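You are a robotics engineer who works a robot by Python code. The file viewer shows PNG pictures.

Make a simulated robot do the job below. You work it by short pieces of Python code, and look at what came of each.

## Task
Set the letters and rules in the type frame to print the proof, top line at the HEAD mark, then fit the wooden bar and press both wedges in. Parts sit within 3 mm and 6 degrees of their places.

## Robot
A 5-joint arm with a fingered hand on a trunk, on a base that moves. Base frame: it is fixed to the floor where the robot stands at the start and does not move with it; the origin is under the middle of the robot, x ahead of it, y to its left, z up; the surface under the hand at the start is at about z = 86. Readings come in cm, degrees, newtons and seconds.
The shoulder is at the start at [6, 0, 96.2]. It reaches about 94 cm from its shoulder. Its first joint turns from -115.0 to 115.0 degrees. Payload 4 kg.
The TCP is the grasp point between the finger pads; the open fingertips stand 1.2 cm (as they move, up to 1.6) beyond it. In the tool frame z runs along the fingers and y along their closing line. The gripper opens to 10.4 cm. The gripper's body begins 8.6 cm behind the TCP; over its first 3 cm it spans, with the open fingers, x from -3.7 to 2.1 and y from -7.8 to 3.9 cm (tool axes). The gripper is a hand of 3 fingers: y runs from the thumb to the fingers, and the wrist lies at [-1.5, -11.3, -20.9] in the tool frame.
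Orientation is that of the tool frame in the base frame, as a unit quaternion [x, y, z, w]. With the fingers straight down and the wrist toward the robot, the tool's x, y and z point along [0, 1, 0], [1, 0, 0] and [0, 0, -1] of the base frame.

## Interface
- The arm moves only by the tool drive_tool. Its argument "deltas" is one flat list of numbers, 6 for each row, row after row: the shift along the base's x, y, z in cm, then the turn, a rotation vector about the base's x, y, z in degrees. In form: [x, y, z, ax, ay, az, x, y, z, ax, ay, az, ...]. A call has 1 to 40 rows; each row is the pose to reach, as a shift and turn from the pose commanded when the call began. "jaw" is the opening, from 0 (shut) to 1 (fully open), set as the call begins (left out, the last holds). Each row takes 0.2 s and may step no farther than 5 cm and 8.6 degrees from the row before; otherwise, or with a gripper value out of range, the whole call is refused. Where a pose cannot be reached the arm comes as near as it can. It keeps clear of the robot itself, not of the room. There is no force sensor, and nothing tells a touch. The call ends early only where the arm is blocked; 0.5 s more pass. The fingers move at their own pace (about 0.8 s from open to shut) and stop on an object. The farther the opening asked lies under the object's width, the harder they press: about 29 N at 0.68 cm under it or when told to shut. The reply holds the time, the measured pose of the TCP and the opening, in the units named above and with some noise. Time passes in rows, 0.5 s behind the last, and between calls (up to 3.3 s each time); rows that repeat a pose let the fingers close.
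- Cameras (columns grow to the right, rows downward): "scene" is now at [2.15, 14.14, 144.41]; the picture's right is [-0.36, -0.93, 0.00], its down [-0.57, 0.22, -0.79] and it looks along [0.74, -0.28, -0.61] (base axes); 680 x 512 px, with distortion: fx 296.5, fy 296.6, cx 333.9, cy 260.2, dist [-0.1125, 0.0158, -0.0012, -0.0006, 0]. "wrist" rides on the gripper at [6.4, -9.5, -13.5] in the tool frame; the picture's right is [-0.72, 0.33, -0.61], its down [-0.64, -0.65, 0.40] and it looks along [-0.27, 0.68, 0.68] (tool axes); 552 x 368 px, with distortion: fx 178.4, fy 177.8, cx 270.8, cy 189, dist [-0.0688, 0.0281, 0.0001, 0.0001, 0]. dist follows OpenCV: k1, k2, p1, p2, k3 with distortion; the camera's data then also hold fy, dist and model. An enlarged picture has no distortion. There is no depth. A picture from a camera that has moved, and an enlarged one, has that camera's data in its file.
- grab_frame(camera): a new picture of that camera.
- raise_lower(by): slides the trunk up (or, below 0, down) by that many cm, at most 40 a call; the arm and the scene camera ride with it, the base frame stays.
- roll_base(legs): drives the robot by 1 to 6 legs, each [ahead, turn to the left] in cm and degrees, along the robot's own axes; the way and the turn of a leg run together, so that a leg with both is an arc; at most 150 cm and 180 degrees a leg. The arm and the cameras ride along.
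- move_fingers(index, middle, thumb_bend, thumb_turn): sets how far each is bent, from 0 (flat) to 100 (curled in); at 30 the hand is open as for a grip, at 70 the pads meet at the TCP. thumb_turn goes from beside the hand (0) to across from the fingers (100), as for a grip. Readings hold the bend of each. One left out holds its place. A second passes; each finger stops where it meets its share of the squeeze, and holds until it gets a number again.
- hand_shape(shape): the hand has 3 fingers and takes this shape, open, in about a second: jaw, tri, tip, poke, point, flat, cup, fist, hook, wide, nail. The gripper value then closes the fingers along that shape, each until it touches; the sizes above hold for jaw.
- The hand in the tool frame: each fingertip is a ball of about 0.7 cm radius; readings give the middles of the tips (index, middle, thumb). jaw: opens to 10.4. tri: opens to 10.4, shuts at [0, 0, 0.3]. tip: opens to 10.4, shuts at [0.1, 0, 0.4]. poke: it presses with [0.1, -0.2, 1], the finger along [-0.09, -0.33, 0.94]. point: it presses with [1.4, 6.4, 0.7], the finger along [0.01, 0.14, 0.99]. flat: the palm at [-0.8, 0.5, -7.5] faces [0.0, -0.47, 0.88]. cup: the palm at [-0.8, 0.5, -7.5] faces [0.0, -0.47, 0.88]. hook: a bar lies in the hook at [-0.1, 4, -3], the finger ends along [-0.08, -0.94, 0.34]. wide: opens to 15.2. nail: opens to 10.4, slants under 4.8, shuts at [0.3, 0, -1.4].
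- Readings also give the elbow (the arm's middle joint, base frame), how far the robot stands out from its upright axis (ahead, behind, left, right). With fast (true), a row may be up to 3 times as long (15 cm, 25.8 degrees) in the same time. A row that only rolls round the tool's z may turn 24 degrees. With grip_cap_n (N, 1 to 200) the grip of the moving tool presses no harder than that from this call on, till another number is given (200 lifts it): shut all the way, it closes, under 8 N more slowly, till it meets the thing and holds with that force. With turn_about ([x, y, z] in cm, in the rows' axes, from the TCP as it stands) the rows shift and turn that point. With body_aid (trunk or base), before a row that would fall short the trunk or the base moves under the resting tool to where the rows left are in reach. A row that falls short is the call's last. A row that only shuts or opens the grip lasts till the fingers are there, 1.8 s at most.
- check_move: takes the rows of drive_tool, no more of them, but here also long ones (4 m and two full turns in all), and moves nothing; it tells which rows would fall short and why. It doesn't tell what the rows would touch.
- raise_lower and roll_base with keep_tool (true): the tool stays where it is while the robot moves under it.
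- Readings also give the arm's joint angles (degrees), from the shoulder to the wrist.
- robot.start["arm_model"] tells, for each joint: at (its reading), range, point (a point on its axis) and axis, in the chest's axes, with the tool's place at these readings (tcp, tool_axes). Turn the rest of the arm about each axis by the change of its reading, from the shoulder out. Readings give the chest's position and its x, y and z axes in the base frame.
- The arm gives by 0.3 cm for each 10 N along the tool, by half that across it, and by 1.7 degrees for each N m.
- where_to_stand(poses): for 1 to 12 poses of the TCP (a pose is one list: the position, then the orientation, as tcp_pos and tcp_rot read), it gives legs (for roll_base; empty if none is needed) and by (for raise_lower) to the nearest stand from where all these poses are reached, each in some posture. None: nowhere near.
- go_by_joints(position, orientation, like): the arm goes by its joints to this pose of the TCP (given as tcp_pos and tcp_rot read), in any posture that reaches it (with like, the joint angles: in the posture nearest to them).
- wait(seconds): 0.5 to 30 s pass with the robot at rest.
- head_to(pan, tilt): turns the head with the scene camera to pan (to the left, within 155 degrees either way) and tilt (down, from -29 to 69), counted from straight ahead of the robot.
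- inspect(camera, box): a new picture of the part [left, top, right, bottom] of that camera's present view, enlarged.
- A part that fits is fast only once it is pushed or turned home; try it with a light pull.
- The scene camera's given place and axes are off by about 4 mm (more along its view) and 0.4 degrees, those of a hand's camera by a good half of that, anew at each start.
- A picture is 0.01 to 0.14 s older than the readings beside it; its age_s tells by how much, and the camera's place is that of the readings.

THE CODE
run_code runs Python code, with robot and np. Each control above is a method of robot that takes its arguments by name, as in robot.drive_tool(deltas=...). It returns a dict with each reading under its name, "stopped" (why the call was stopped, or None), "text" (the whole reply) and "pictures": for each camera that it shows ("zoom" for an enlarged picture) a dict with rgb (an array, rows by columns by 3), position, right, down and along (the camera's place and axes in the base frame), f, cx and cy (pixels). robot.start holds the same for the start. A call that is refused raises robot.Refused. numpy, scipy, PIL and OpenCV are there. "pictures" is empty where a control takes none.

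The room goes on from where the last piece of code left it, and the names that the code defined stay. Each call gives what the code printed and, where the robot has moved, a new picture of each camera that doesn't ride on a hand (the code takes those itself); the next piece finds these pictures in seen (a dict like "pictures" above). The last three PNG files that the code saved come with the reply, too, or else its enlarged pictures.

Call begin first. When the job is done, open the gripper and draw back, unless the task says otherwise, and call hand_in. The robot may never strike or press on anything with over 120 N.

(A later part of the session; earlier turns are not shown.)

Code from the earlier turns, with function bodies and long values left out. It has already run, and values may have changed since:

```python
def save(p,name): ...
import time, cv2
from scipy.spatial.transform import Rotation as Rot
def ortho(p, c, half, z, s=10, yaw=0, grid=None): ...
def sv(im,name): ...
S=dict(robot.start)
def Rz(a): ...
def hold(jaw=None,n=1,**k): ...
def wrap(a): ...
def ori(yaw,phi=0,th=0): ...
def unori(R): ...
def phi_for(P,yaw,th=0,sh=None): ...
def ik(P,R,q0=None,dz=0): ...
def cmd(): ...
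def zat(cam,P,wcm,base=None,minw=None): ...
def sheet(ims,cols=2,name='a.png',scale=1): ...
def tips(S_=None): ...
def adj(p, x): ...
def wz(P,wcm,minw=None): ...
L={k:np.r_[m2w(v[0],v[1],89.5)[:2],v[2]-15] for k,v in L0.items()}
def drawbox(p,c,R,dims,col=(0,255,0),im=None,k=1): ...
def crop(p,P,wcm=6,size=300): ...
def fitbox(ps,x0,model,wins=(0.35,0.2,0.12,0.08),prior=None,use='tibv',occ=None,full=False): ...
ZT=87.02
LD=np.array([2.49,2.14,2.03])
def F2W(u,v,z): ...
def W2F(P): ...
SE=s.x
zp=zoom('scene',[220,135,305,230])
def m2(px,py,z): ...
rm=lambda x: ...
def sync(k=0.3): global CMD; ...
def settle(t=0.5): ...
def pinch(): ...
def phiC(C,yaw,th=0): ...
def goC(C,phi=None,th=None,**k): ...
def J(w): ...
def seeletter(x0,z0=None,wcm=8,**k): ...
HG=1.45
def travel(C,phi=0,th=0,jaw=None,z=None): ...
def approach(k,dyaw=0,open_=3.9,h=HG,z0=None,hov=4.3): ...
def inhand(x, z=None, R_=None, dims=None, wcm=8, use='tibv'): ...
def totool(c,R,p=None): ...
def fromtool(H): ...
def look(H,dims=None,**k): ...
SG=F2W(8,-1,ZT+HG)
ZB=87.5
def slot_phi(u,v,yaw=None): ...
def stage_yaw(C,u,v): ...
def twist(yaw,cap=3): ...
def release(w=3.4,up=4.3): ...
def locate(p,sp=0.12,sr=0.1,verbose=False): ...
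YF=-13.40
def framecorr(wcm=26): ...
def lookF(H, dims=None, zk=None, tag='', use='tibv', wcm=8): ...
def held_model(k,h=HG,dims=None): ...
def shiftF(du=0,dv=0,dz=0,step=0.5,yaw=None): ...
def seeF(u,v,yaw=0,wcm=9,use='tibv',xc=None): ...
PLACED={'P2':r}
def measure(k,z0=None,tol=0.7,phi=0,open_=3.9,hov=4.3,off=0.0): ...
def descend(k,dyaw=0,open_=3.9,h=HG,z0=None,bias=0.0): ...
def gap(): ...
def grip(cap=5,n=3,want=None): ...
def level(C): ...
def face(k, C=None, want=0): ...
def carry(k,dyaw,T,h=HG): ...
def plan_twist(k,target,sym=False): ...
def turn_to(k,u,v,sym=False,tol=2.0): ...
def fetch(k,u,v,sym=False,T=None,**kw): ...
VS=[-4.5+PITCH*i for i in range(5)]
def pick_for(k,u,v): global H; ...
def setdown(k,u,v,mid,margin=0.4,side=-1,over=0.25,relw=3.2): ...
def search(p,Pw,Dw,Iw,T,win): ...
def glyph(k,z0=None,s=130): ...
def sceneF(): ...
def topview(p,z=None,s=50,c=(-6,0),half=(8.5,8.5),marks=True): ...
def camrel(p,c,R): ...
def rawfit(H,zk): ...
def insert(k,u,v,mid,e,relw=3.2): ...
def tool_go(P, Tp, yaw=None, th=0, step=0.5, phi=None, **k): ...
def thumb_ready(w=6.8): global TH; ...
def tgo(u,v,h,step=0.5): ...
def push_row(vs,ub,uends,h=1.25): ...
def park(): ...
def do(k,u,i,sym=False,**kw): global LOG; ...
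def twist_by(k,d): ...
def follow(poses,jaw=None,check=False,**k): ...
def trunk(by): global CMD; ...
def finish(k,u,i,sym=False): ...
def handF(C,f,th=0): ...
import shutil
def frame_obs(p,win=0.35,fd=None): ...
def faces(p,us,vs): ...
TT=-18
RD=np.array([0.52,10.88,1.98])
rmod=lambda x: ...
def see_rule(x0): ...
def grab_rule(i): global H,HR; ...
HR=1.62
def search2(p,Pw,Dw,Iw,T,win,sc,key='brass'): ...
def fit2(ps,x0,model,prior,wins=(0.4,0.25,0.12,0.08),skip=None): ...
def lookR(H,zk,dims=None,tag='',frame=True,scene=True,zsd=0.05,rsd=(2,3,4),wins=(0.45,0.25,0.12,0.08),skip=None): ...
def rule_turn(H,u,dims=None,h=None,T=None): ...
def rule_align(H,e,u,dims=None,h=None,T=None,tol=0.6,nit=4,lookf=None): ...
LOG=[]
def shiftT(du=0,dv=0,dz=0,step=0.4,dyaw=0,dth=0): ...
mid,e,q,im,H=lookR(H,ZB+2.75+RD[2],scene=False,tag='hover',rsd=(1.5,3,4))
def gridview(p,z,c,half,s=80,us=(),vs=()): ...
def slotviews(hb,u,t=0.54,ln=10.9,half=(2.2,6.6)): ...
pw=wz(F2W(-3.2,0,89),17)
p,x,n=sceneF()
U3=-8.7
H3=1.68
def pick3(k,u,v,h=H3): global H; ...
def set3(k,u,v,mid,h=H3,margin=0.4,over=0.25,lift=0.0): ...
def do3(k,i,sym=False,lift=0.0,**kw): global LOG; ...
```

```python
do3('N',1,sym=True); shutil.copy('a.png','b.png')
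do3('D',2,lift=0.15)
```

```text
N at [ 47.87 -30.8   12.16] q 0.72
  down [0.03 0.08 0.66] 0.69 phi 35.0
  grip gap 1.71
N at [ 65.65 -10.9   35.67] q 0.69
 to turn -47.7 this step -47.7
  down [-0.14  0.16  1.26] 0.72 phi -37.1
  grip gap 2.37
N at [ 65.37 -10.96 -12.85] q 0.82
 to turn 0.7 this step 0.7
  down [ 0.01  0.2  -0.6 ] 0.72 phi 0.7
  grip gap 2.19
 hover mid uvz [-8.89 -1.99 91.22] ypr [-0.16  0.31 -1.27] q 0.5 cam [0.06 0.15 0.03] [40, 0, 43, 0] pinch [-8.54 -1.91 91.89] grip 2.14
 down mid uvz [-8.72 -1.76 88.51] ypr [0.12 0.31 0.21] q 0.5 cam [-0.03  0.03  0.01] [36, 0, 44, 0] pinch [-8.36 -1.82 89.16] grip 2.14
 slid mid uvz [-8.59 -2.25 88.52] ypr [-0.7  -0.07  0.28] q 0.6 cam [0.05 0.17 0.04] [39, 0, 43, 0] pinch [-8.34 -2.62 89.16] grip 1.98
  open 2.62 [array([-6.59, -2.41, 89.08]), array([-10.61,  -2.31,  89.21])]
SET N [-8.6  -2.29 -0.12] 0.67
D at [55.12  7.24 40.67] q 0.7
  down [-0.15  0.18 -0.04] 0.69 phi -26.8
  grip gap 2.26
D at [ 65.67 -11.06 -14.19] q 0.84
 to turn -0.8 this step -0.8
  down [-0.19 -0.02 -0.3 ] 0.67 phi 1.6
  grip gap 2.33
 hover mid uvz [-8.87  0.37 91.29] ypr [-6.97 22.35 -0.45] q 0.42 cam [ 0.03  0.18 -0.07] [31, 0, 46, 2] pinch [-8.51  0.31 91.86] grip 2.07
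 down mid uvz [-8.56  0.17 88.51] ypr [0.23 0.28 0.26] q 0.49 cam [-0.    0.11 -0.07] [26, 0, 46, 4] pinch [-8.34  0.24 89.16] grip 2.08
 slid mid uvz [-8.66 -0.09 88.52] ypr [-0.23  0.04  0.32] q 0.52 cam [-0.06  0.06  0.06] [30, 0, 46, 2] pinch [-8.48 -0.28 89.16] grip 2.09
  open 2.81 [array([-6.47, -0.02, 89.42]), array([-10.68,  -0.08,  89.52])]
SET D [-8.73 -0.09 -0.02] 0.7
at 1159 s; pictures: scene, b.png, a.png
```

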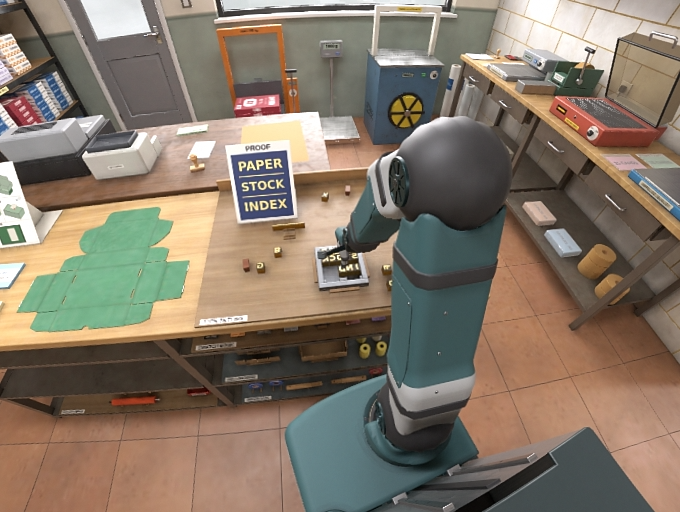

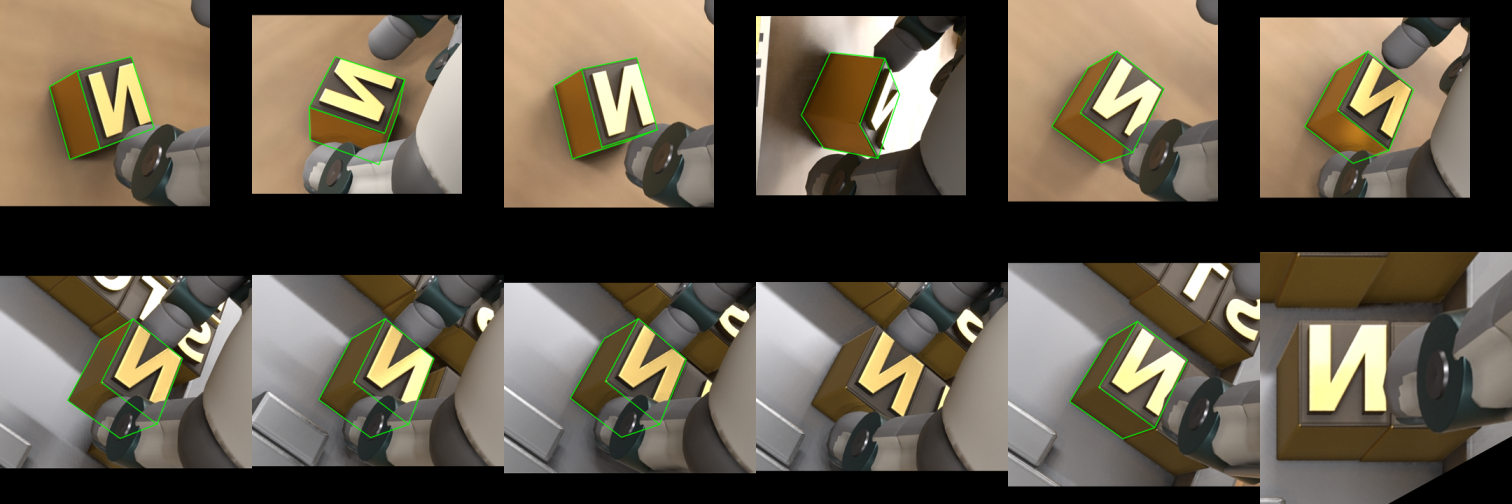

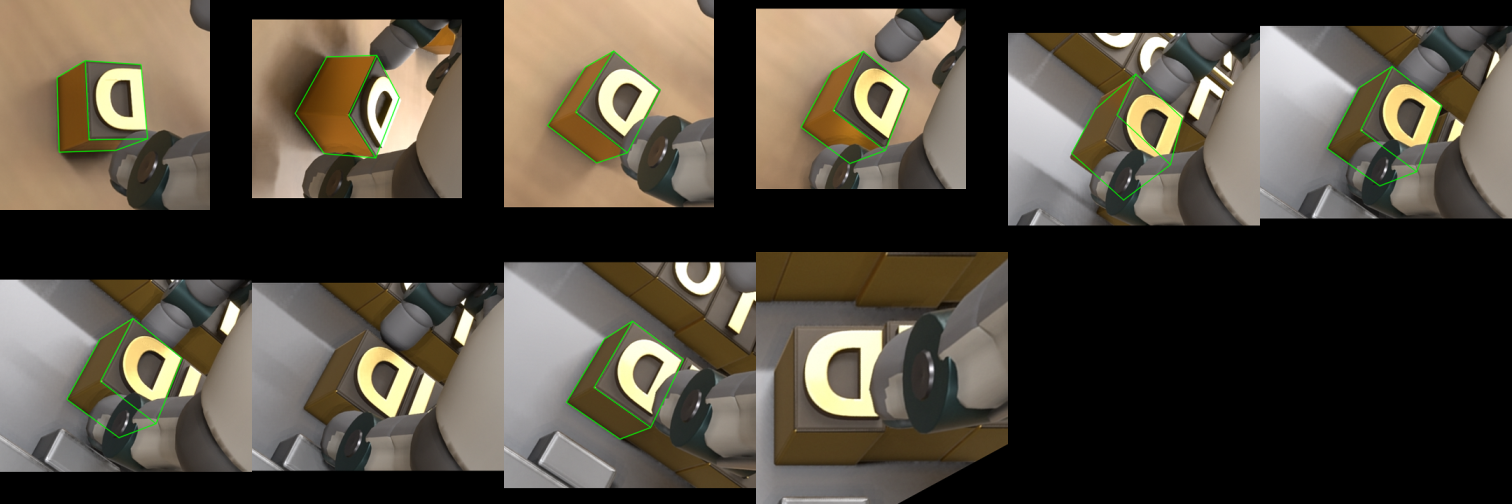

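```python
do3('E2',3); shutil.copy('a.png','b.png')
x=L['X']; LOG=[]; travel(np.r_[x[:2],0],12,-6,jaw=J(3.9)); goC(np.r_[x[:2],ZT+HG+3.5],12,-6); settle(); sync()
x1,q,im=seeletter(x); print(x1,q); L['X']=x1; d,psi=face('X'); descend('X',d) if False else None
f=phiC(np.r_[x1[:2],ZT+HG],x1[2]); goC(np.r_[x1[:2],ZT+HG+3],f,0); descend('X',0); grip(5,want=2.55); carry('X',0,SG)
twist_by('X',float(wrap(stage_yaw(SG,U3,4.385)-L['X'][2]))); release(3.6,3.0); measure('X',tol=0.9)
x=L['X']; goC([*(x[:2]+Rz(level(np.r_[x[:2],88])).apply([5,-4.5,0])[:2]),ZT+7]); settle(); x1,q,im=seeletter(x); L['X']=x1
gX=glyph('X',s=150); m=(gX[...,1]>200)
ys=np.where(m.sum(1)>10)[0]
for y in (ys[0]+4,ys[0]+10,ys[-1]-10,ys[-1]-4): xs=np.where(m[y])[0]; print(y,xs[0],xs[-1],xs[-1]-xs[0])
sheet([gX,cv2.resize(zp['rgb'][340:410,415:485],(480,480),interpolation=cv2.INTER_CUBIC)],2)
```

```text
E2 at [ 62.47 -25.78 159.54] q 0.98
  down [-0.07  0.04 -0.24] 0.74 phi -3.9
  grip gap 2.19
E2 at [  65.84  -11.21 -149.24] q 0.75
 to turn 131.4 this step 86.0
  down [-0.05 -0.    0.14] 0.87 phi 38.8
  grip gap 1.9
E2 at [ 65.62 -11.24 -60.15] q 0.7
 to turn 42.2 this step 42.2
  down [-0.01 -0.19 -0.14] 0.8 phi 38.8
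  grip gap 2.26
E2 at [ 65.47 -11.18 -15.39] q 0.93
 to turn -2.5 this step -2.5
  down [-0.18  0.04 -0.46] 0.76 phi 2.3
  grip gap 2.36
E2 at [ 65.11 -11.02 -16.3 ] q 0.94
 to turn -1.5 this step -1.5
  down [ 0.19 -0.07 -0.01] 0.85 phi 3.0
  grip gap 2.3
 hover mid uvz [-8.68  2.42 91.22] ypr [-0.58  0.95  1.58] q 0.46 cam [-0.06  0.08  0.01] [23, 0, 0, 10] pinch [-8.58  2.5  91.9 ] grip 2.41
 down mid uvz [-8.76  2.38 88.51] ypr [0.45 0.   0.24] q 0.46 cam [ 0.04  0.19 -0.02] [21, 0, 0, 11] pinch [-8.61  2.58 89.16] grip 2.28
 slid mid uvz [-8.66  2.1  88.52] ypr [-0.18 -0.07  0.54] q 0.47 cam [-0.12  0.17  0.02] [22, 0, 0, 11] pinch [-8.54  2.05 89.16] grip 2.34
  open 2.71 [array([-6.44,  2.25, 89.31]), array([-10.55,   2.13,  89.25])]
SET E2 [-8.6   2.11  0.12] 0.62
[ 84.82 -13.59 -32.87] 0.5833333333333334
  down [-0.05  0.11 -0.33] 0.7 phi 16.7
  grip gap 2.23
X at [ 65.75 -11.24 -20.66] q 0.93
92 114 371 257
98 118 367 249
377 114 368 254
383 110 372 262
at 1265 s; pictures: scene, b.png, a.png
```

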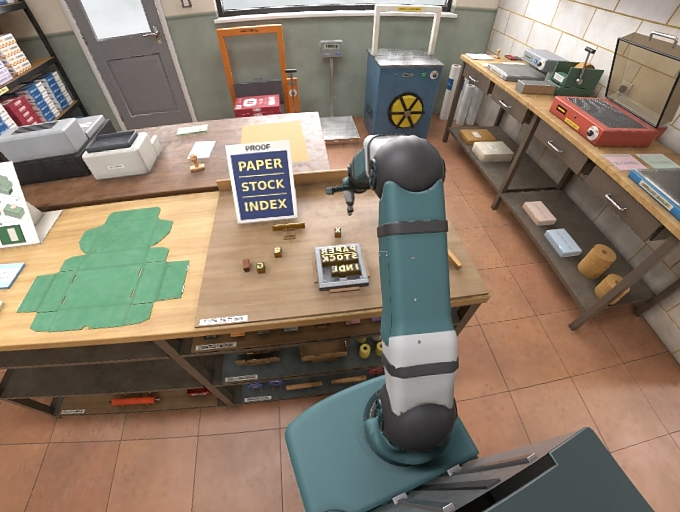

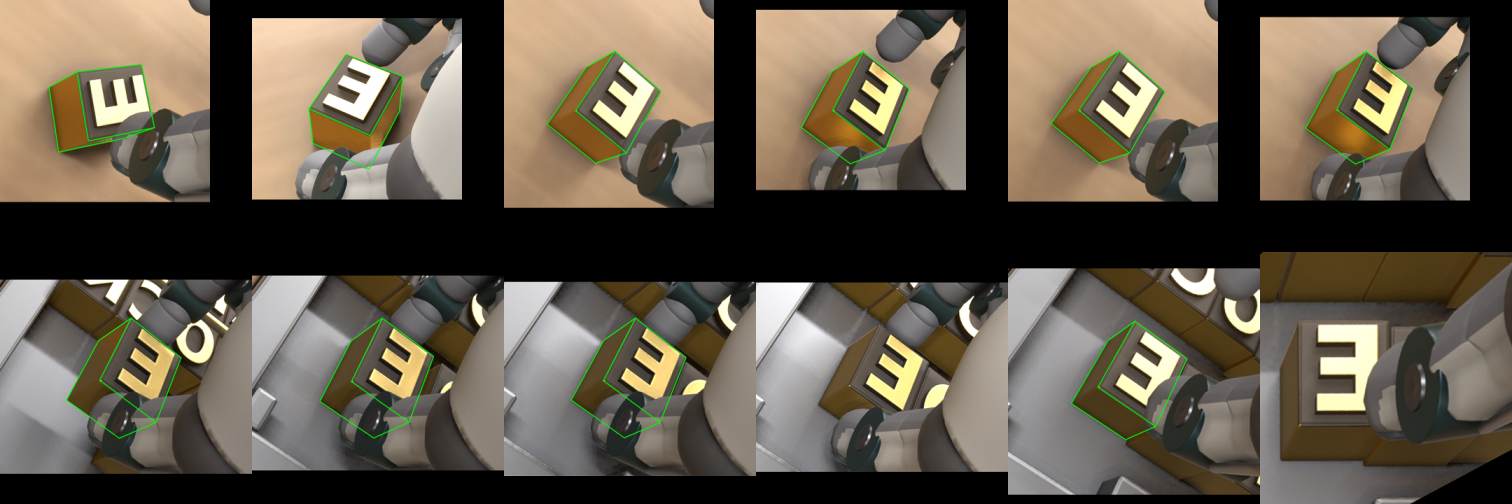

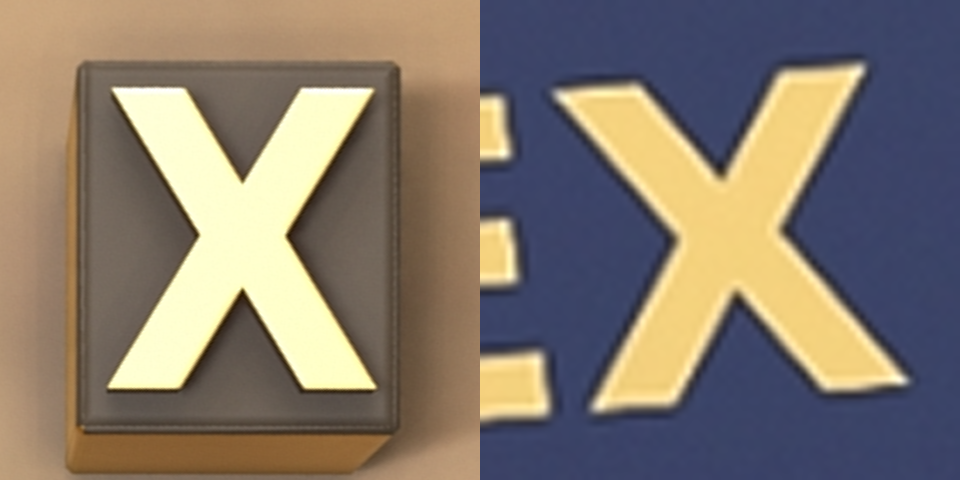

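```python
p,x,n=sceneF(); sv(gridview(p,ZB+LD[2],(-8,0),(4,7.5),s=70,us=(-5.58,),vs=(5.6,3.2,-5.6)),'b.png')
def insert3(k,u,v,mid,e,h=H3):
    shiftF(du=u-mid[0],dv=v-mid[1],dz=-0.15,yaw=unori(cmd()[1])[0]-0.7*float(np.clip(e[0],-1.5,1.5)))
    for hb in (2.35,1.5,0.7):
        shiftF(dz=ZB+h+hb-pinch()[2],step=0.3)
        mid,e,q,im=lookF(H,zk=ZB+hb+LD[2],tag=f'h{hb}'); LOG.append(im)
        if q<0.3 or abs(e[1])>3.5 or abs(e[2])>3.5 or abs(mid[1]-v)>0.3 or abs(mid[0]-u)>0.45: sheet(LOG[-3:],3); raise RuntimeError('insert check')
        if hb>1 and abs(mid[1]-v)>0.04: shiftF(dv=0.8*(v-mid[1]))
    shiftF(dz=ZB+h+0.03-pinch()[2],step=0.3)
    mid,e,q,im=lookF(H,zk=ZB+LD[2],tag='down'); LOG.append(im)
    if q<0.3 or abs(e[1])>3.5 or abs(e[2])>3.5 or abs(mid[0]-u)>0.45: sheet(LOG[-3:],3); raise RuntimeError('insert check')
    hold(J(3.1),3,grip_cap_n=10); c=pinch(); goC(c+[0,0,1.6],step=0.5); goC(c+[0,0,4.3],step=1.5)
    r,q,im,p=seeF(mid[0],mid[1]); LOG.append(im); print('SET',k,r,round(q,2)); PLACED[k]=r
LOG=[]; measure('X'); turn_to('X',U3,4.4); mid,e=pick3('X',U3+0.15,4.41)
assert abs(e[1])<4 and abs(e[2])<4
insert3('X',U3,4.41,mid,e); sheet(LOG[-6:],6,scale=0.7)
```

```text
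X at [ 65.8  -10.99 -20.88] q 0.92
 to turn 0.4 this step 0.4
  down [-0.27 -0.07 -0.03] 0.74 phi 6.4
  grip gap 2.41
 hover mid uvz [-8.98  4.28 91.22] ypr [-0.14  2.1   1.98] q 0.43 cam [ 0.02  0.11 -0.02] [15, 0, 0, 17] pinch [-8.54  4.46 91.87] grip 1.99
 h2.35 mid uvz [-8.63  4.36 90.87] ypr [-0.01  2.29  2.09] q 0.43 cam [ 0.    0.08 -0.01] [14, 0, 0, 18] pinch [-8.26  4.6  91.53] grip 1.99
 h1.5 mid uvz [-8.5   4.35 90.04] ypr [-2.03 12.9   2.03] q 0.42 cam [ 0.03  0.15 -0.02] [14, 0, 0, 19] pinch [-8.26  4.64 90.68] grip 1.99
Traceback (most recent call last):
  File "code75", line 16, in <module>
    insert3('X',U3,4.41,mid,e); sheet(LOG[-6:],6,scale=0.7)
    ~~~~~~~^^^^^^^^^^^^^^^^^^^
  File "code75", line 7, in insert3
    if q<0.3 or abs(e[1])>3.5 or abs(e[2])>3.5 or abs(mid[1]-v)>0.3 or abs(mid[0]-u)>0.45: sheet(LOG[-3:],3); raise RuntimeError('insert check')
                                                                                                              ^^^^^^^^^^^^^^^^^^^^^^^^^^^^^^^^^^
RuntimeError: insert check
at 1279 s; pictures: scene, b.png, a.png
```

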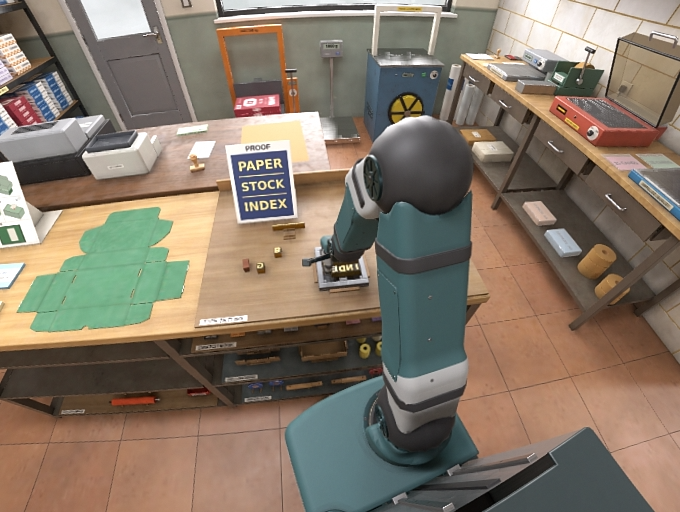

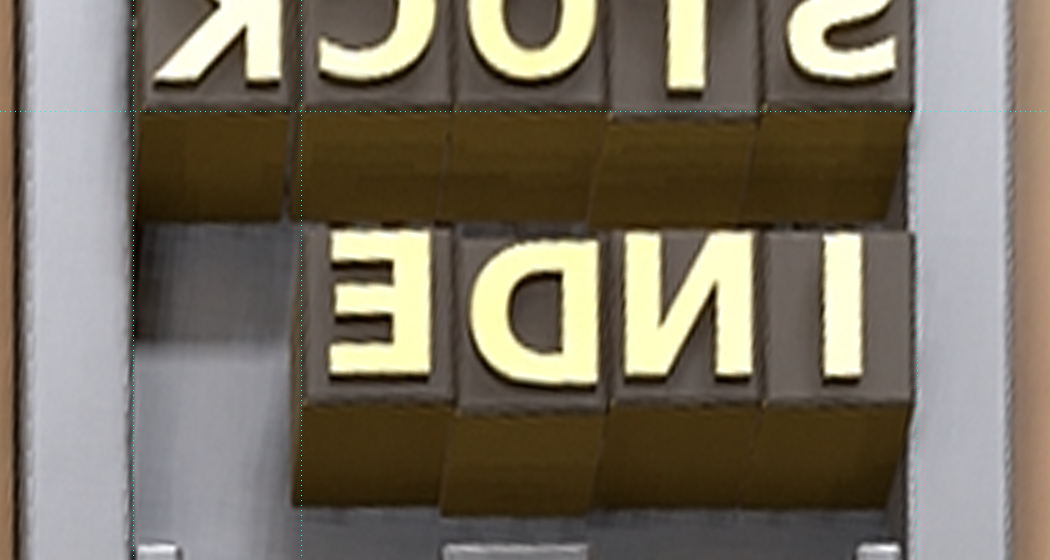

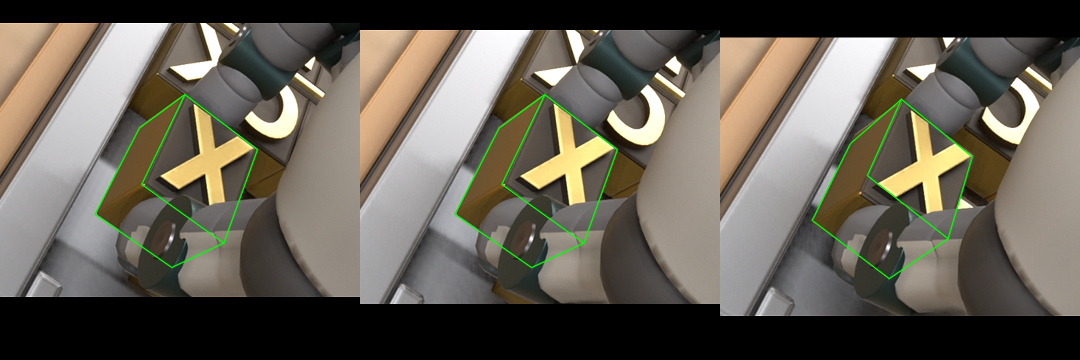

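```python
def lookF(H,dims=None,zk=None,tag='',use='tibv',wcm=8):
    dims=LD if dims is None else dims
    xc,n,pw=framecorr(); c0,Rb=fromtool(H); p=adj(wz(c0-[0,0,1],wcm),xc)
    if zk is not None: c0=np.r_[c0[:2],zk]
    m=lambda y:(c0+y[:3],Rot.from_rotvec(np.radians(y[3:6]))*Rb,dims); best=None
    for du in (0,-0.3):
        y,q=fitbox([p],np.r_[Rz(YF).apply([du,0,0]),0,0,0],m,wins=(0.3,0.2,0.12,0.08),prior=lambda y:np.r_[y[:2]/0.3,y[2]/0.003,np.tile(y[3:]/6,9)],use=use)
        if best is None or q>best[1]: best=(y,q)
    y,q=best; c,R,_=m(y); e=(Rz(-YF)*R).as_euler('ZYX',degrees=True); mid=W2F(c+R.apply([0,0,-dims[2]/2]))
    print(f' {tag} mid uvz',mid,'ypr',e,'q',round(q,2),'cam',xc[:3],n,'pinch',W2F(pinch()),'grip',S['grip_width'])
    return mid,e,q,drawbox(crop(p,c-[0,0,1],8,360),c,R,dims)
LOG=[]; mid,e,q,im=lookF(H,zk=ZB+1.5+LD[2],tag='h1.5'); LOG.append(im); sheet(LOG)
assert abs(e[1])<3.5 and abs(e[2])<3.5 and abs(mid[1]-4.4)<0.12
shiftF(du=-0.12,dz=-0.1)
shiftF(dz=ZB+H3+0.7-pinch()[2],step=0.25); mid,e,q,im=lookF(H,zk=ZB+0.7+LD[2],tag='h0.7'); LOG.append(im); sheet(LOG)
assert abs(e[1])<4 and abs(e[2])<4 and abs(mid[1]-4.4)<0.25
shiftF(dz=ZB+H3+0.03-pinch()[2],step=0.25); mid,e,q,im=lookF(H,zk=ZB+LD[2],tag='down'); LOG.append(im); sheet(LOG,3)
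```

```text
h1.5 mid uvz [-8.53  4.32 90.02] ypr [0.26 1.76 2.22] q 0.43 cam [ 0.03  0.17 -0.02] [14, 0, 0, 19] pinch [-8.26  4.64 90.68] grip 1.99
 h0.7 mid uvz [-8.61  4.26 89.22] ypr [0.16 1.15 1.21] q 0.32 cam [-0.01  0.1  -0.  ] [14, 0, 0, 19] pinch [-8.38  4.64 89.88] grip 1.99
 down mid uvz [-8.65  4.21 88.52] ypr [ 0.13  0.47 -0.89] q 0.49 cam [ 0.08  0.17 -0.04] [14, 0, 0, 19] pinch [-8.38  4.64 89.21] grip 2.0
at 1282 s; pictures: scene, a.png
```

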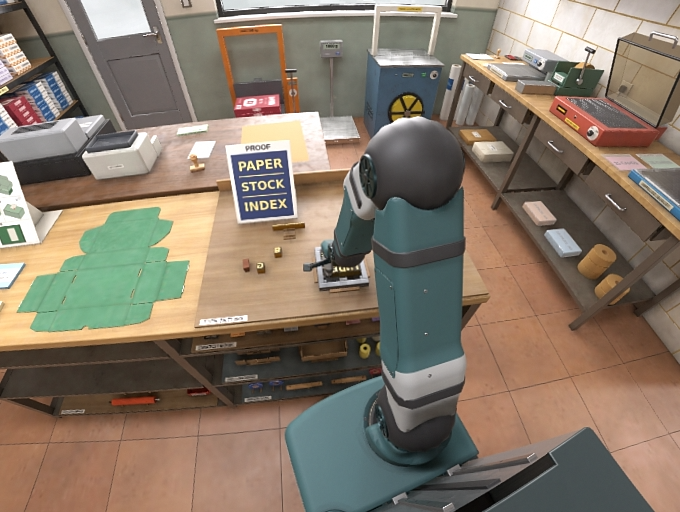

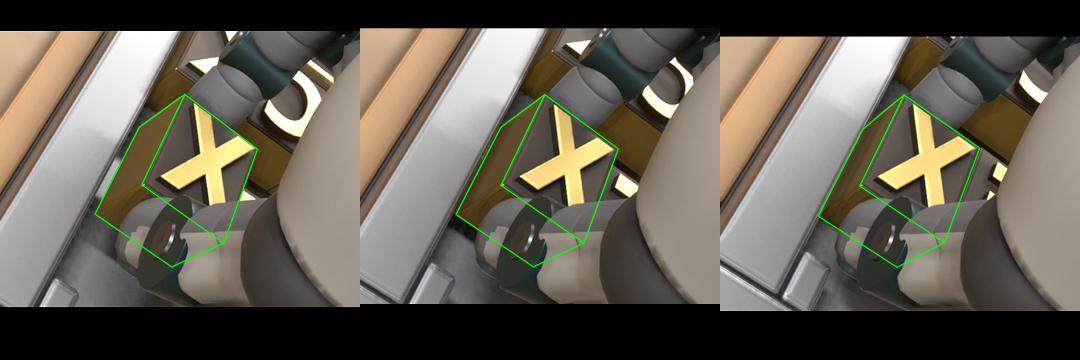

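```python
hold(J(3.1),3,grip_cap_n=10); c=pinch(); goC(c+[0,0,1.6],step=0.5); goC(c+[0,0,5.5],step=1.5); print(seeF(-8.65,4.35)[:2])
thumb_ready()
def can(u,v,h,th):
    Q=F2W(u,v,ZB+h); P=Q.copy()
    for _ in range(4): f=phi_for(Q,YF,th); Q=P-ori(YF,f,th).apply(TH)
    return ik(Q,ori(YF,f,th))
for v in (4.2,-4.2): print(can(-10.9,v,1.8,TT),can(-10.9,v,3.5,TT))
```

```text
(array([-8.72,  4.34,  0.17]), 0.5)
thumb [ 0.   -4.24  0.24]
(array([  6.31,  24.64,   0.  , 142.77,   0.  , -43.05,  12.42]), np.float64(0.00012823469545108544), True) (array([  6.31,  21.11,   0.  , 143.15,   0.  , -39.9 ,  12.42]), np.float64(0.00012823469511470624), True)
(array([ 15.17,  23.23,   0.  , 143.29,   0.  , -41.57,  -3.08]), np.float64(1.374460760516818e-05), True) (array([ 15.17,  19.69,   0.  , 143.62,   0.  , -38.35,  -3.08]), np.float64(1.3744607976869659e-05), True)
at 1288 s; pictures: scene, 1968_zoom.png, 1970_zoom.png
```

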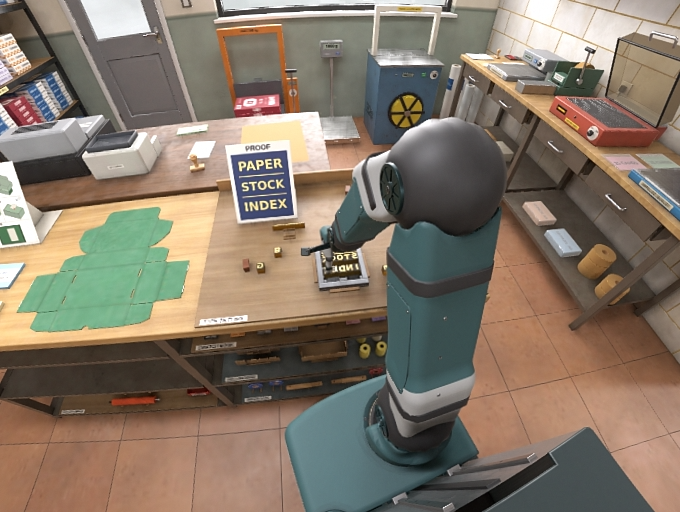

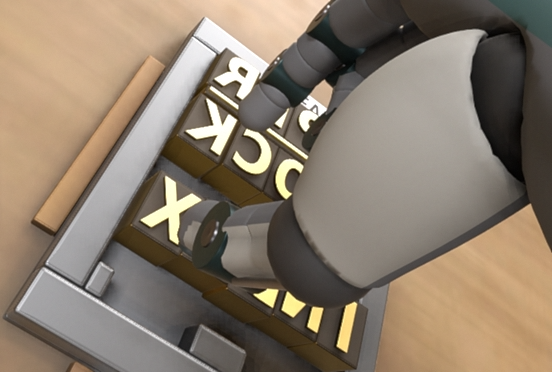

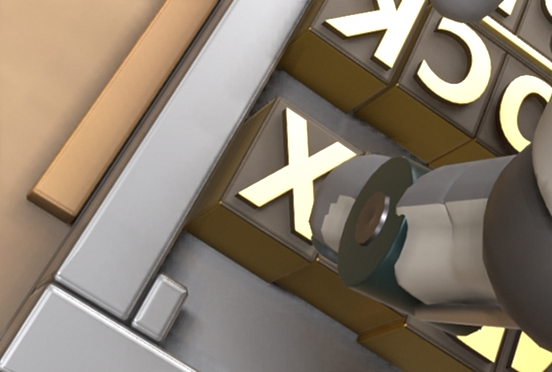

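```python
def push3(items,ue):
    first=True
    for v,hs in items:
        tgo(-10.9,v,3.3,step=1.5)
        if first: settle(); sync(); tgo(-10.9,v,3.3); first=False
        tgo(-10.9,v,hs,step=0.5); tgo(-10.5,v,min(hs,1.55),step=0.2); tgo(ue,v,1.3,step=0.2); tgo(ue-0.3,v,1.3,step=0.3); tgo(ue-0.4,v,3.3,step=0.8)
tgo(-10.9,4.2,5,step=1.5)
push3([(4.2,1.6),(2.15,1.4),(-0.1,1.9),(-2.3,1.4),(-4.3,1.65)],-9.9); park()
p,x,n=sceneF(); sv(gridview(p,ZB+LD[2],(-6,0),(7,7.5),s=60,us=(0,-5.58,-6.7,-9.22),vs=(5.6,-5.6)),'a.png')
```

```text
at 1322 s; pictures: scene, a.png
```

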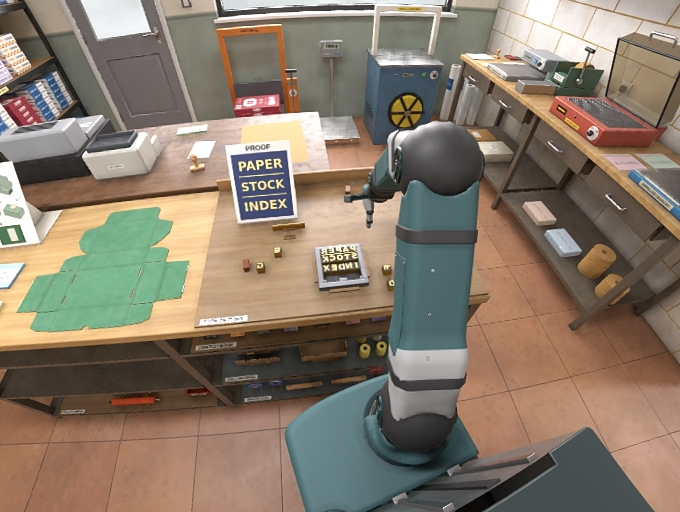

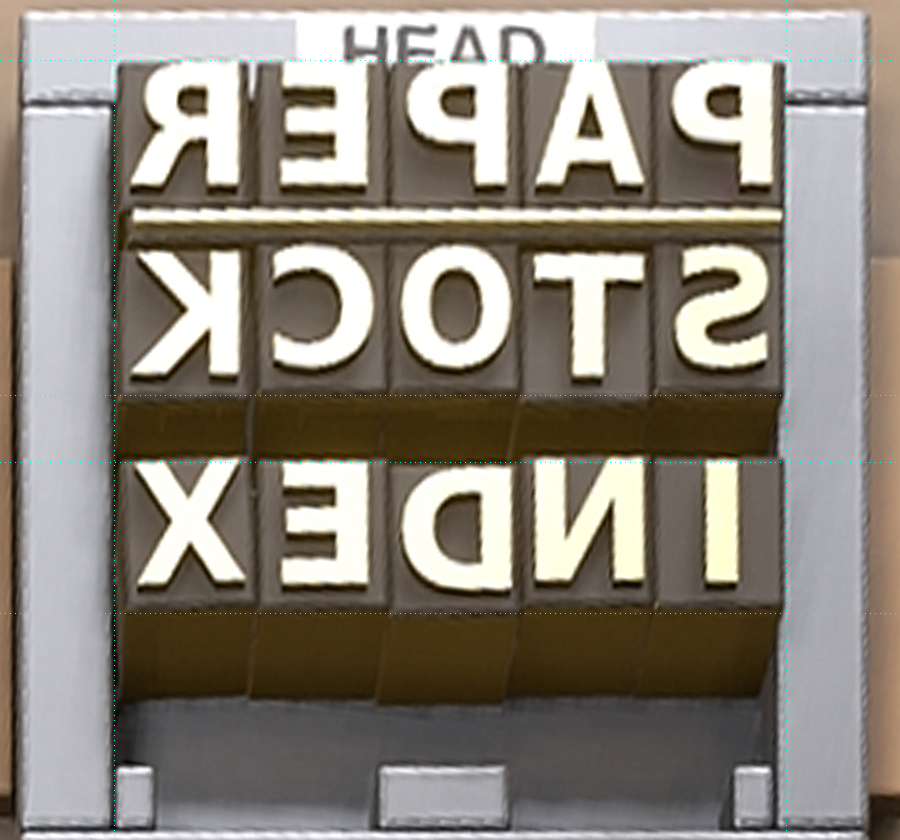

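```python
def see_rule(x0):
    p=wz([x0[0],x0[1],ZT+1],18); x0=np.array(x0,float)
    x,q=fit2([p],x0,rmod,lambda x:np.r_[(x[:2]-x0[:2])/0.5,(x[2]-YF)/0.3]); return x,q,drawbox(p,*rmod(x))
THR=-4
LOG=[]; grab_rule(1); grip(5,4); P,Rt=cmd(); C=pinch(); H=(Rt.inv().apply(np.r_[C[:2],ZT+RD[2]]-P),Rt.inv()*Rz(YF))
goC(C+[0,0,2.0],step=0.5); settle(); mid,e,q,im,H=lookR(H,ZT+2+RD[2],frame=False,scene=False); LOG.append(im); sheet(LOG,2,scale=0.8)
```

```text
[ 74.21   3.42 -13.4 ] 0.5865384615384616
[ 74.42   3.35 -13.42] 0.5865384615384616
down [-0.05 -0.02 -0.01] 0.47115384615384615 [array([14.31, 15.11, 88.68]), array([11.92, 13.22, 93.3 ]), array([10.87, 15.18, 88.5 ])]
  grip gap 0.12
  mid [12.44 15.04 90.  ] yaw,lean,roll [ 2.65 -4.15 -0.57] q 0.51 pinch [12.79 15.08 90.64] gap 0.12
at 1333 s; pictures: scene, a.png
```

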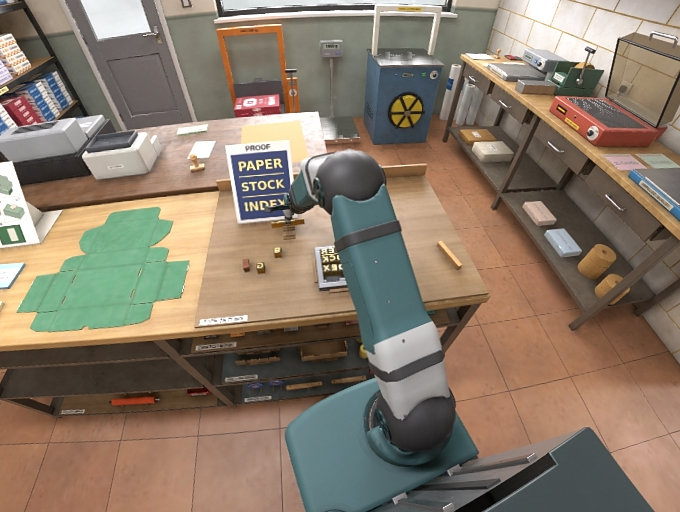

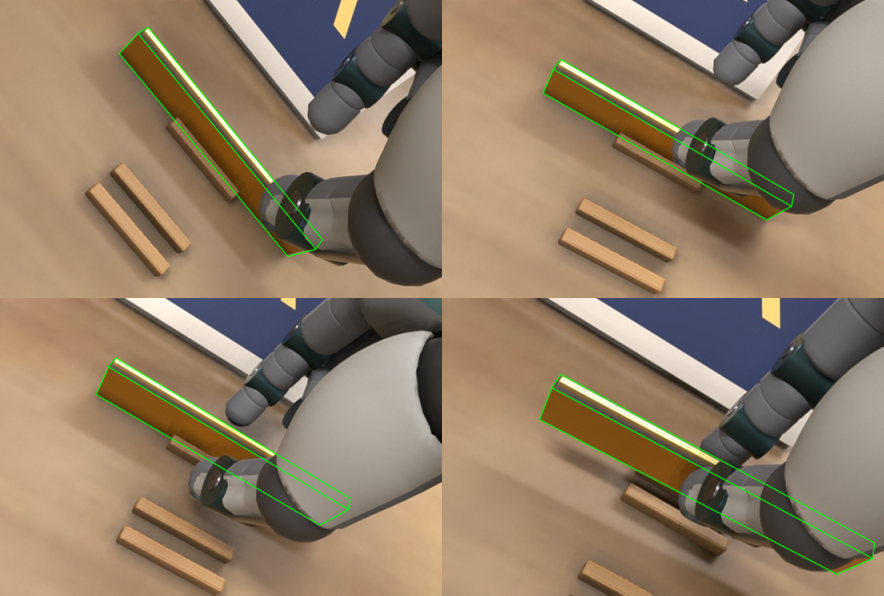

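```python
US=-6.14
y,f,t=unori(cmd()[1]); travel(SG,f,t+3); goC(np.r_[SG[:2],ZT+HR+1.47],step=1.5); settle(); sync()
LOG=[]; mid,e,q,im,H=lookR(H,ZT+1.47+RD[2],frame=False,scene=False); LOG.append(im)
H,e=rule_align(H,e,US,nit=3); sheet(LOG,2,scale=0.8); print(unori(cmd()[1]),e)
```

```text
mid [ 7.37 -1.01 89.48] yaw,lean,roll [-12.94  -1.42   0.38] q 0.56 pinch [ 7.84 -1.   90.13] gap 0.06
  to turn 11.269826349490826 roll 0.37964187399667765
 lifted mid [ 7.34 -1.23 89.49] yaw,lean,roll [-0.45 -0.71 -2.45] q 0.54 pinch [ 7.9  -1.02 90.11] gap 0.04
  to turn -1.2205764833039794 roll -2.4452974229072715
 lifted mid [ 7.49 -1.16 89.48] yaw,lean,roll [ 1.05  0.78 -0.34] q 0.4 pinch [ 7.9  -1.02 90.11] gap 0.11
  to turn -2.7203199247649508 roll -0.3384120392441427
 lifted mid [ 7.54 -1.06 89.49] yaw,lean,roll [-3.72  1.26 -1.01] q 0.47 pinch [ 7.9  -1.02 90.11] gap 0.11
(np.float64(-21.338658132790332), np.float64(6.853892031453779), np.float64(-1.0192118370003747)) [-3.72  1.26 -1.01]
at 1349 s; pictures: scene, a.png
```

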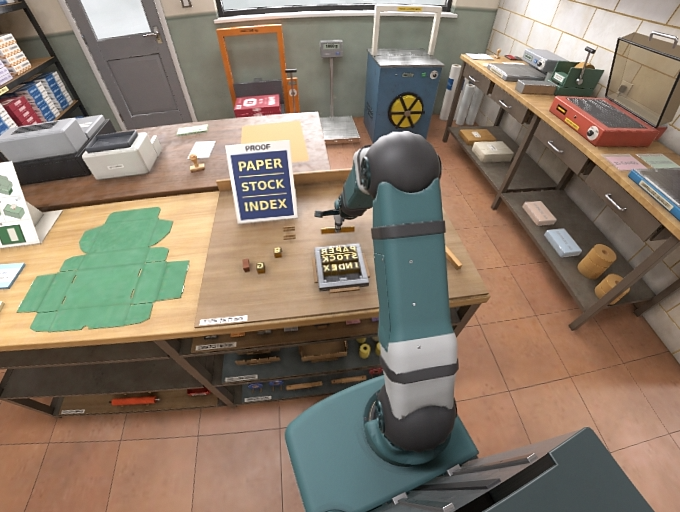

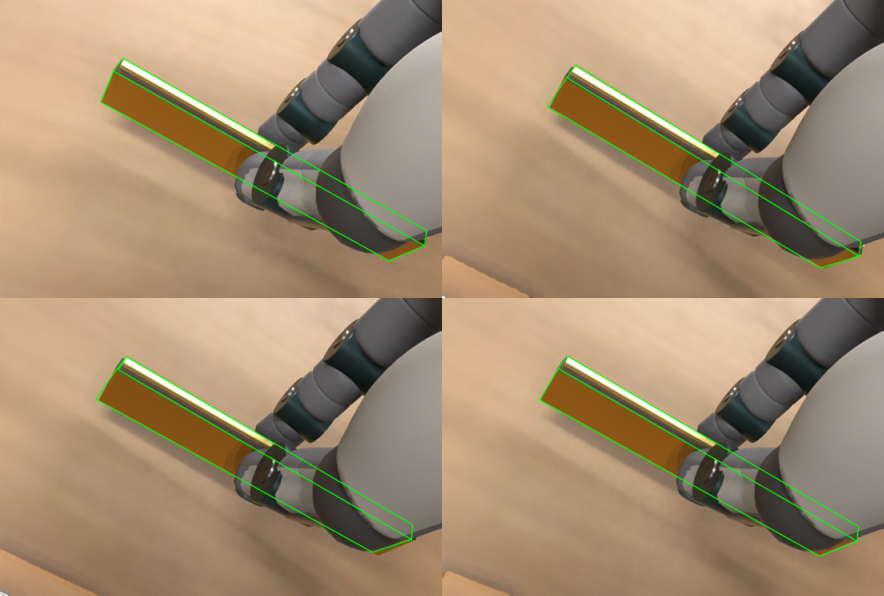

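```python
LOG=[]; H,e=rule_align(H,e,US,nit=1); print(e); sheet(LOG,1,'b.png')
y,f,t=unori(cmd()[1]); travel(F2W(US+0.35,0.1,0),f,t); goC(F2W(US+0.35,0.1,ZB+HR+2.75),step=1); settle(); sync(); print(W2F(pinch()),unori(cmd()[1])[0]-y)
pw,ps=slotviews(2.75,US)
```

```text
to turn 2.0536330858074012 roll -1.008297864726904
 lifted mid [ 7.47 -1.21 89.5 ] yaw,lean,roll [-4.31  1.2  -2.14] q 0.56 pinch [ 7.9  -1.02 90.11] gap 0.26
[-4.31  1.2  -2.14]
[-5.8   0.12 91.89] 1.5567661249735458
at 1357 s; pictures: scene, b.png, a.png
```

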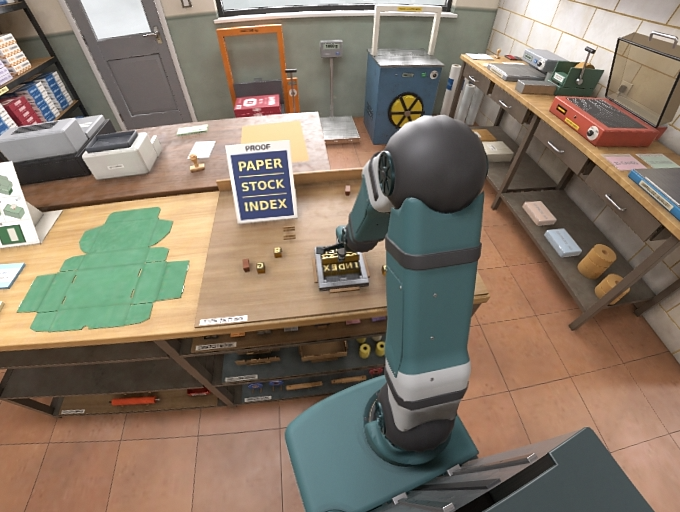

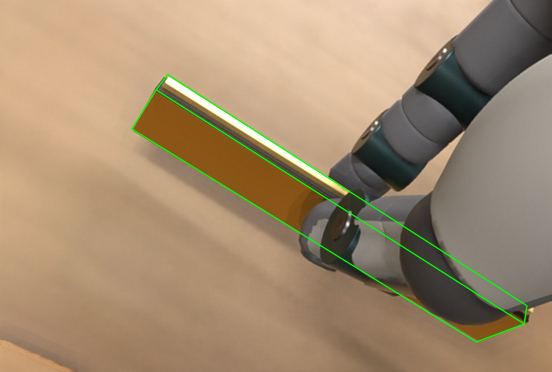

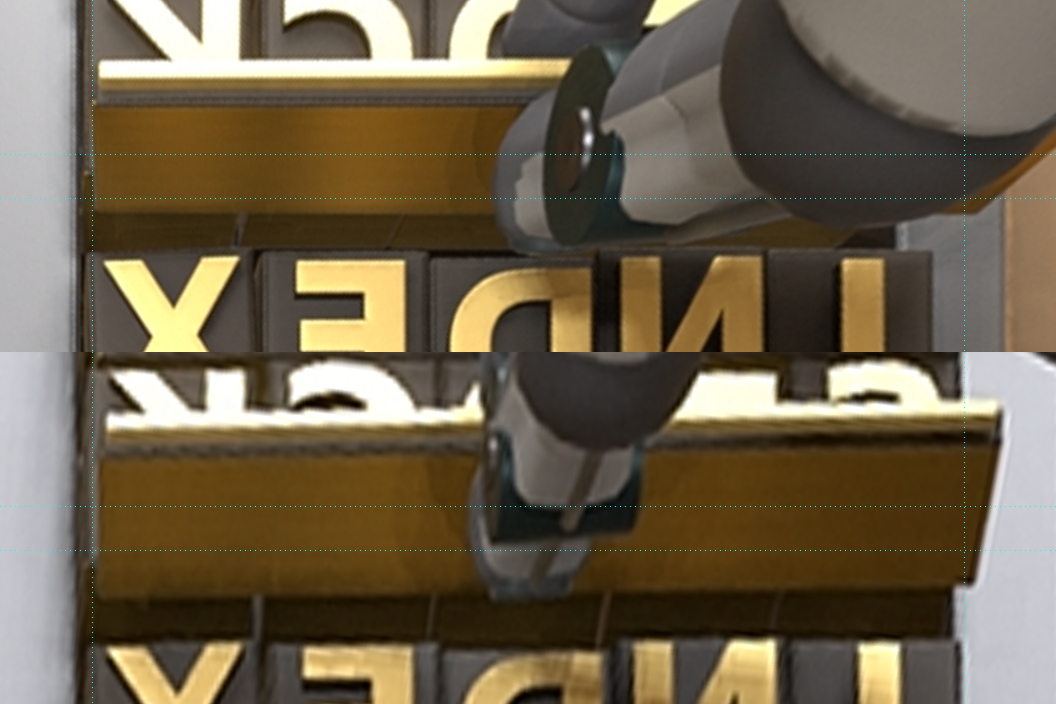

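```python
shiftT(du=0.14,dv=-0.09,dz=-0.15,dyaw=1.0); settle()
def sceneF():
    p=adj(zat('scene',F2W(-6,0,88),22),SE); x,n=locate(p,sp=0.05,sr=0.03)
    if n[0]<30 or np.abs(x[:3]).max()>0.2: x=np.array([0.01,-0.01,0,0,-0.01,0.08])
    return adj(p,x),x,n
pw,ps=slotviews(2.6,US)
```

```text
at 1358 s; pictures: scene, a.png
```

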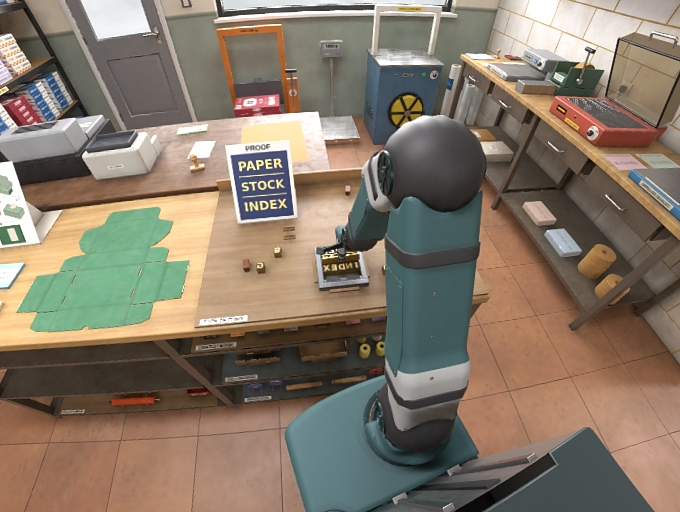

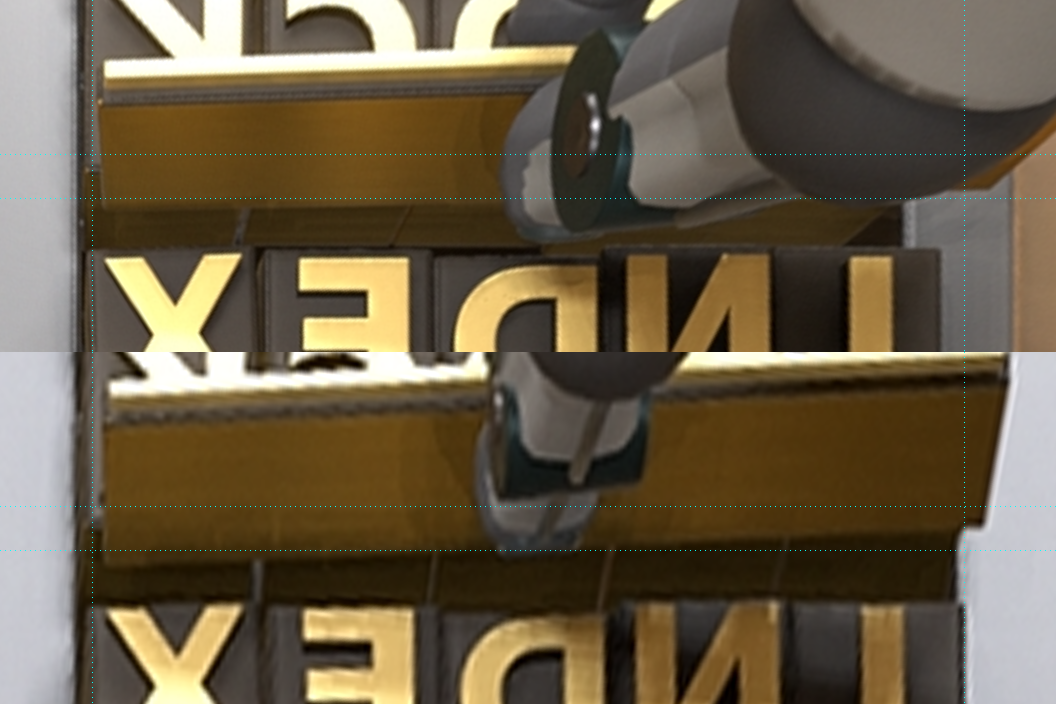

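```python
shiftT(dv=0.12); shiftT(dz=-1.15,step=0.25); settle(); print([W2F(t) for t in tips()],gap())
pw,ps=slotviews(3.7,US,t=0.3); save(pw,'b.png')
```

```text
[array([-5.14,  0.22, 90.56]), array([-6.16, -1.22, 96.52]), array([-6.8 ,  0.36, 90.63])] 0.26000000000000023
at 1361 s; pictures: scene, a.png, b.png
```

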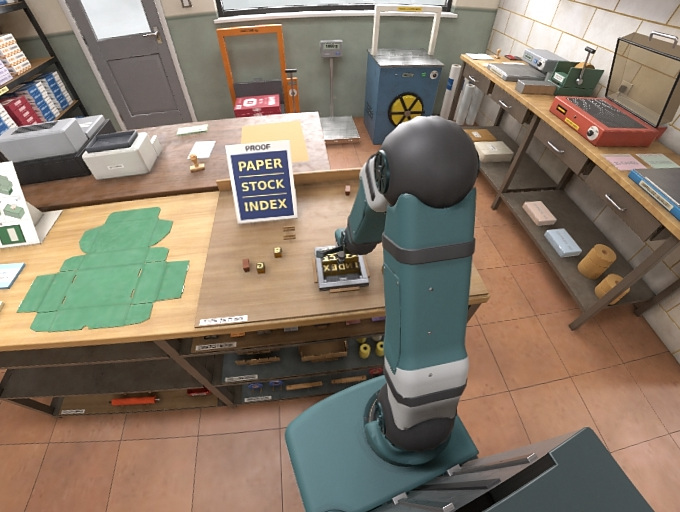

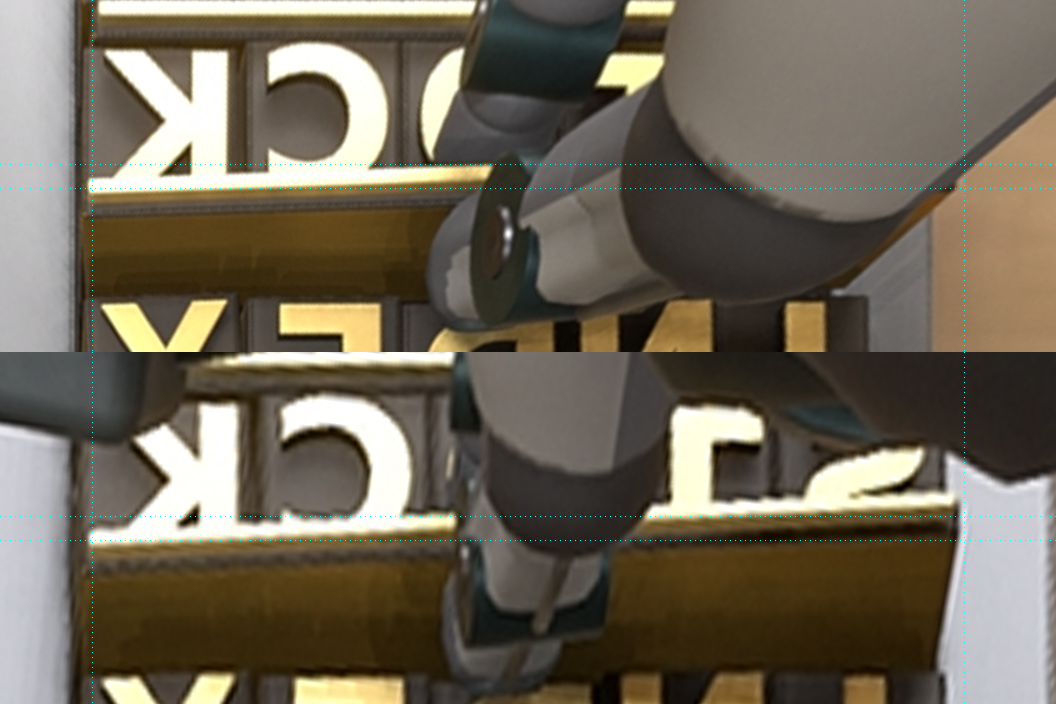

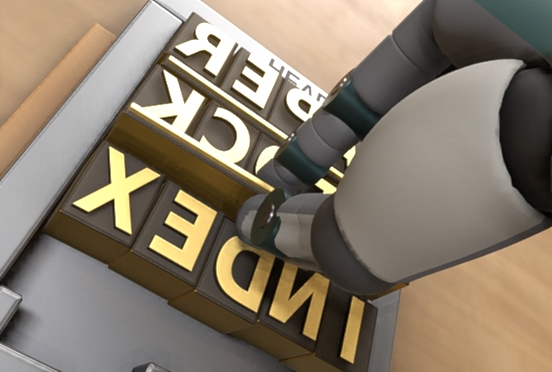

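```python
shiftT(dv=-0.1); hold(J(1.4),4,grip_cap_n=10); settle(); goC(pinch()+[0,0,2.5],step=0.6); pw=wz(F2W(-6,0,89),17); park()
p,x,n=sceneF(); sheet([pw,gridview(p,ZB+LD[2],(-6,0),(7,7.5),s=45,us=(0,),vs=(5.6,-5.6))],2)
```

```text
at 1369 s; pictures: scene, a.png
```

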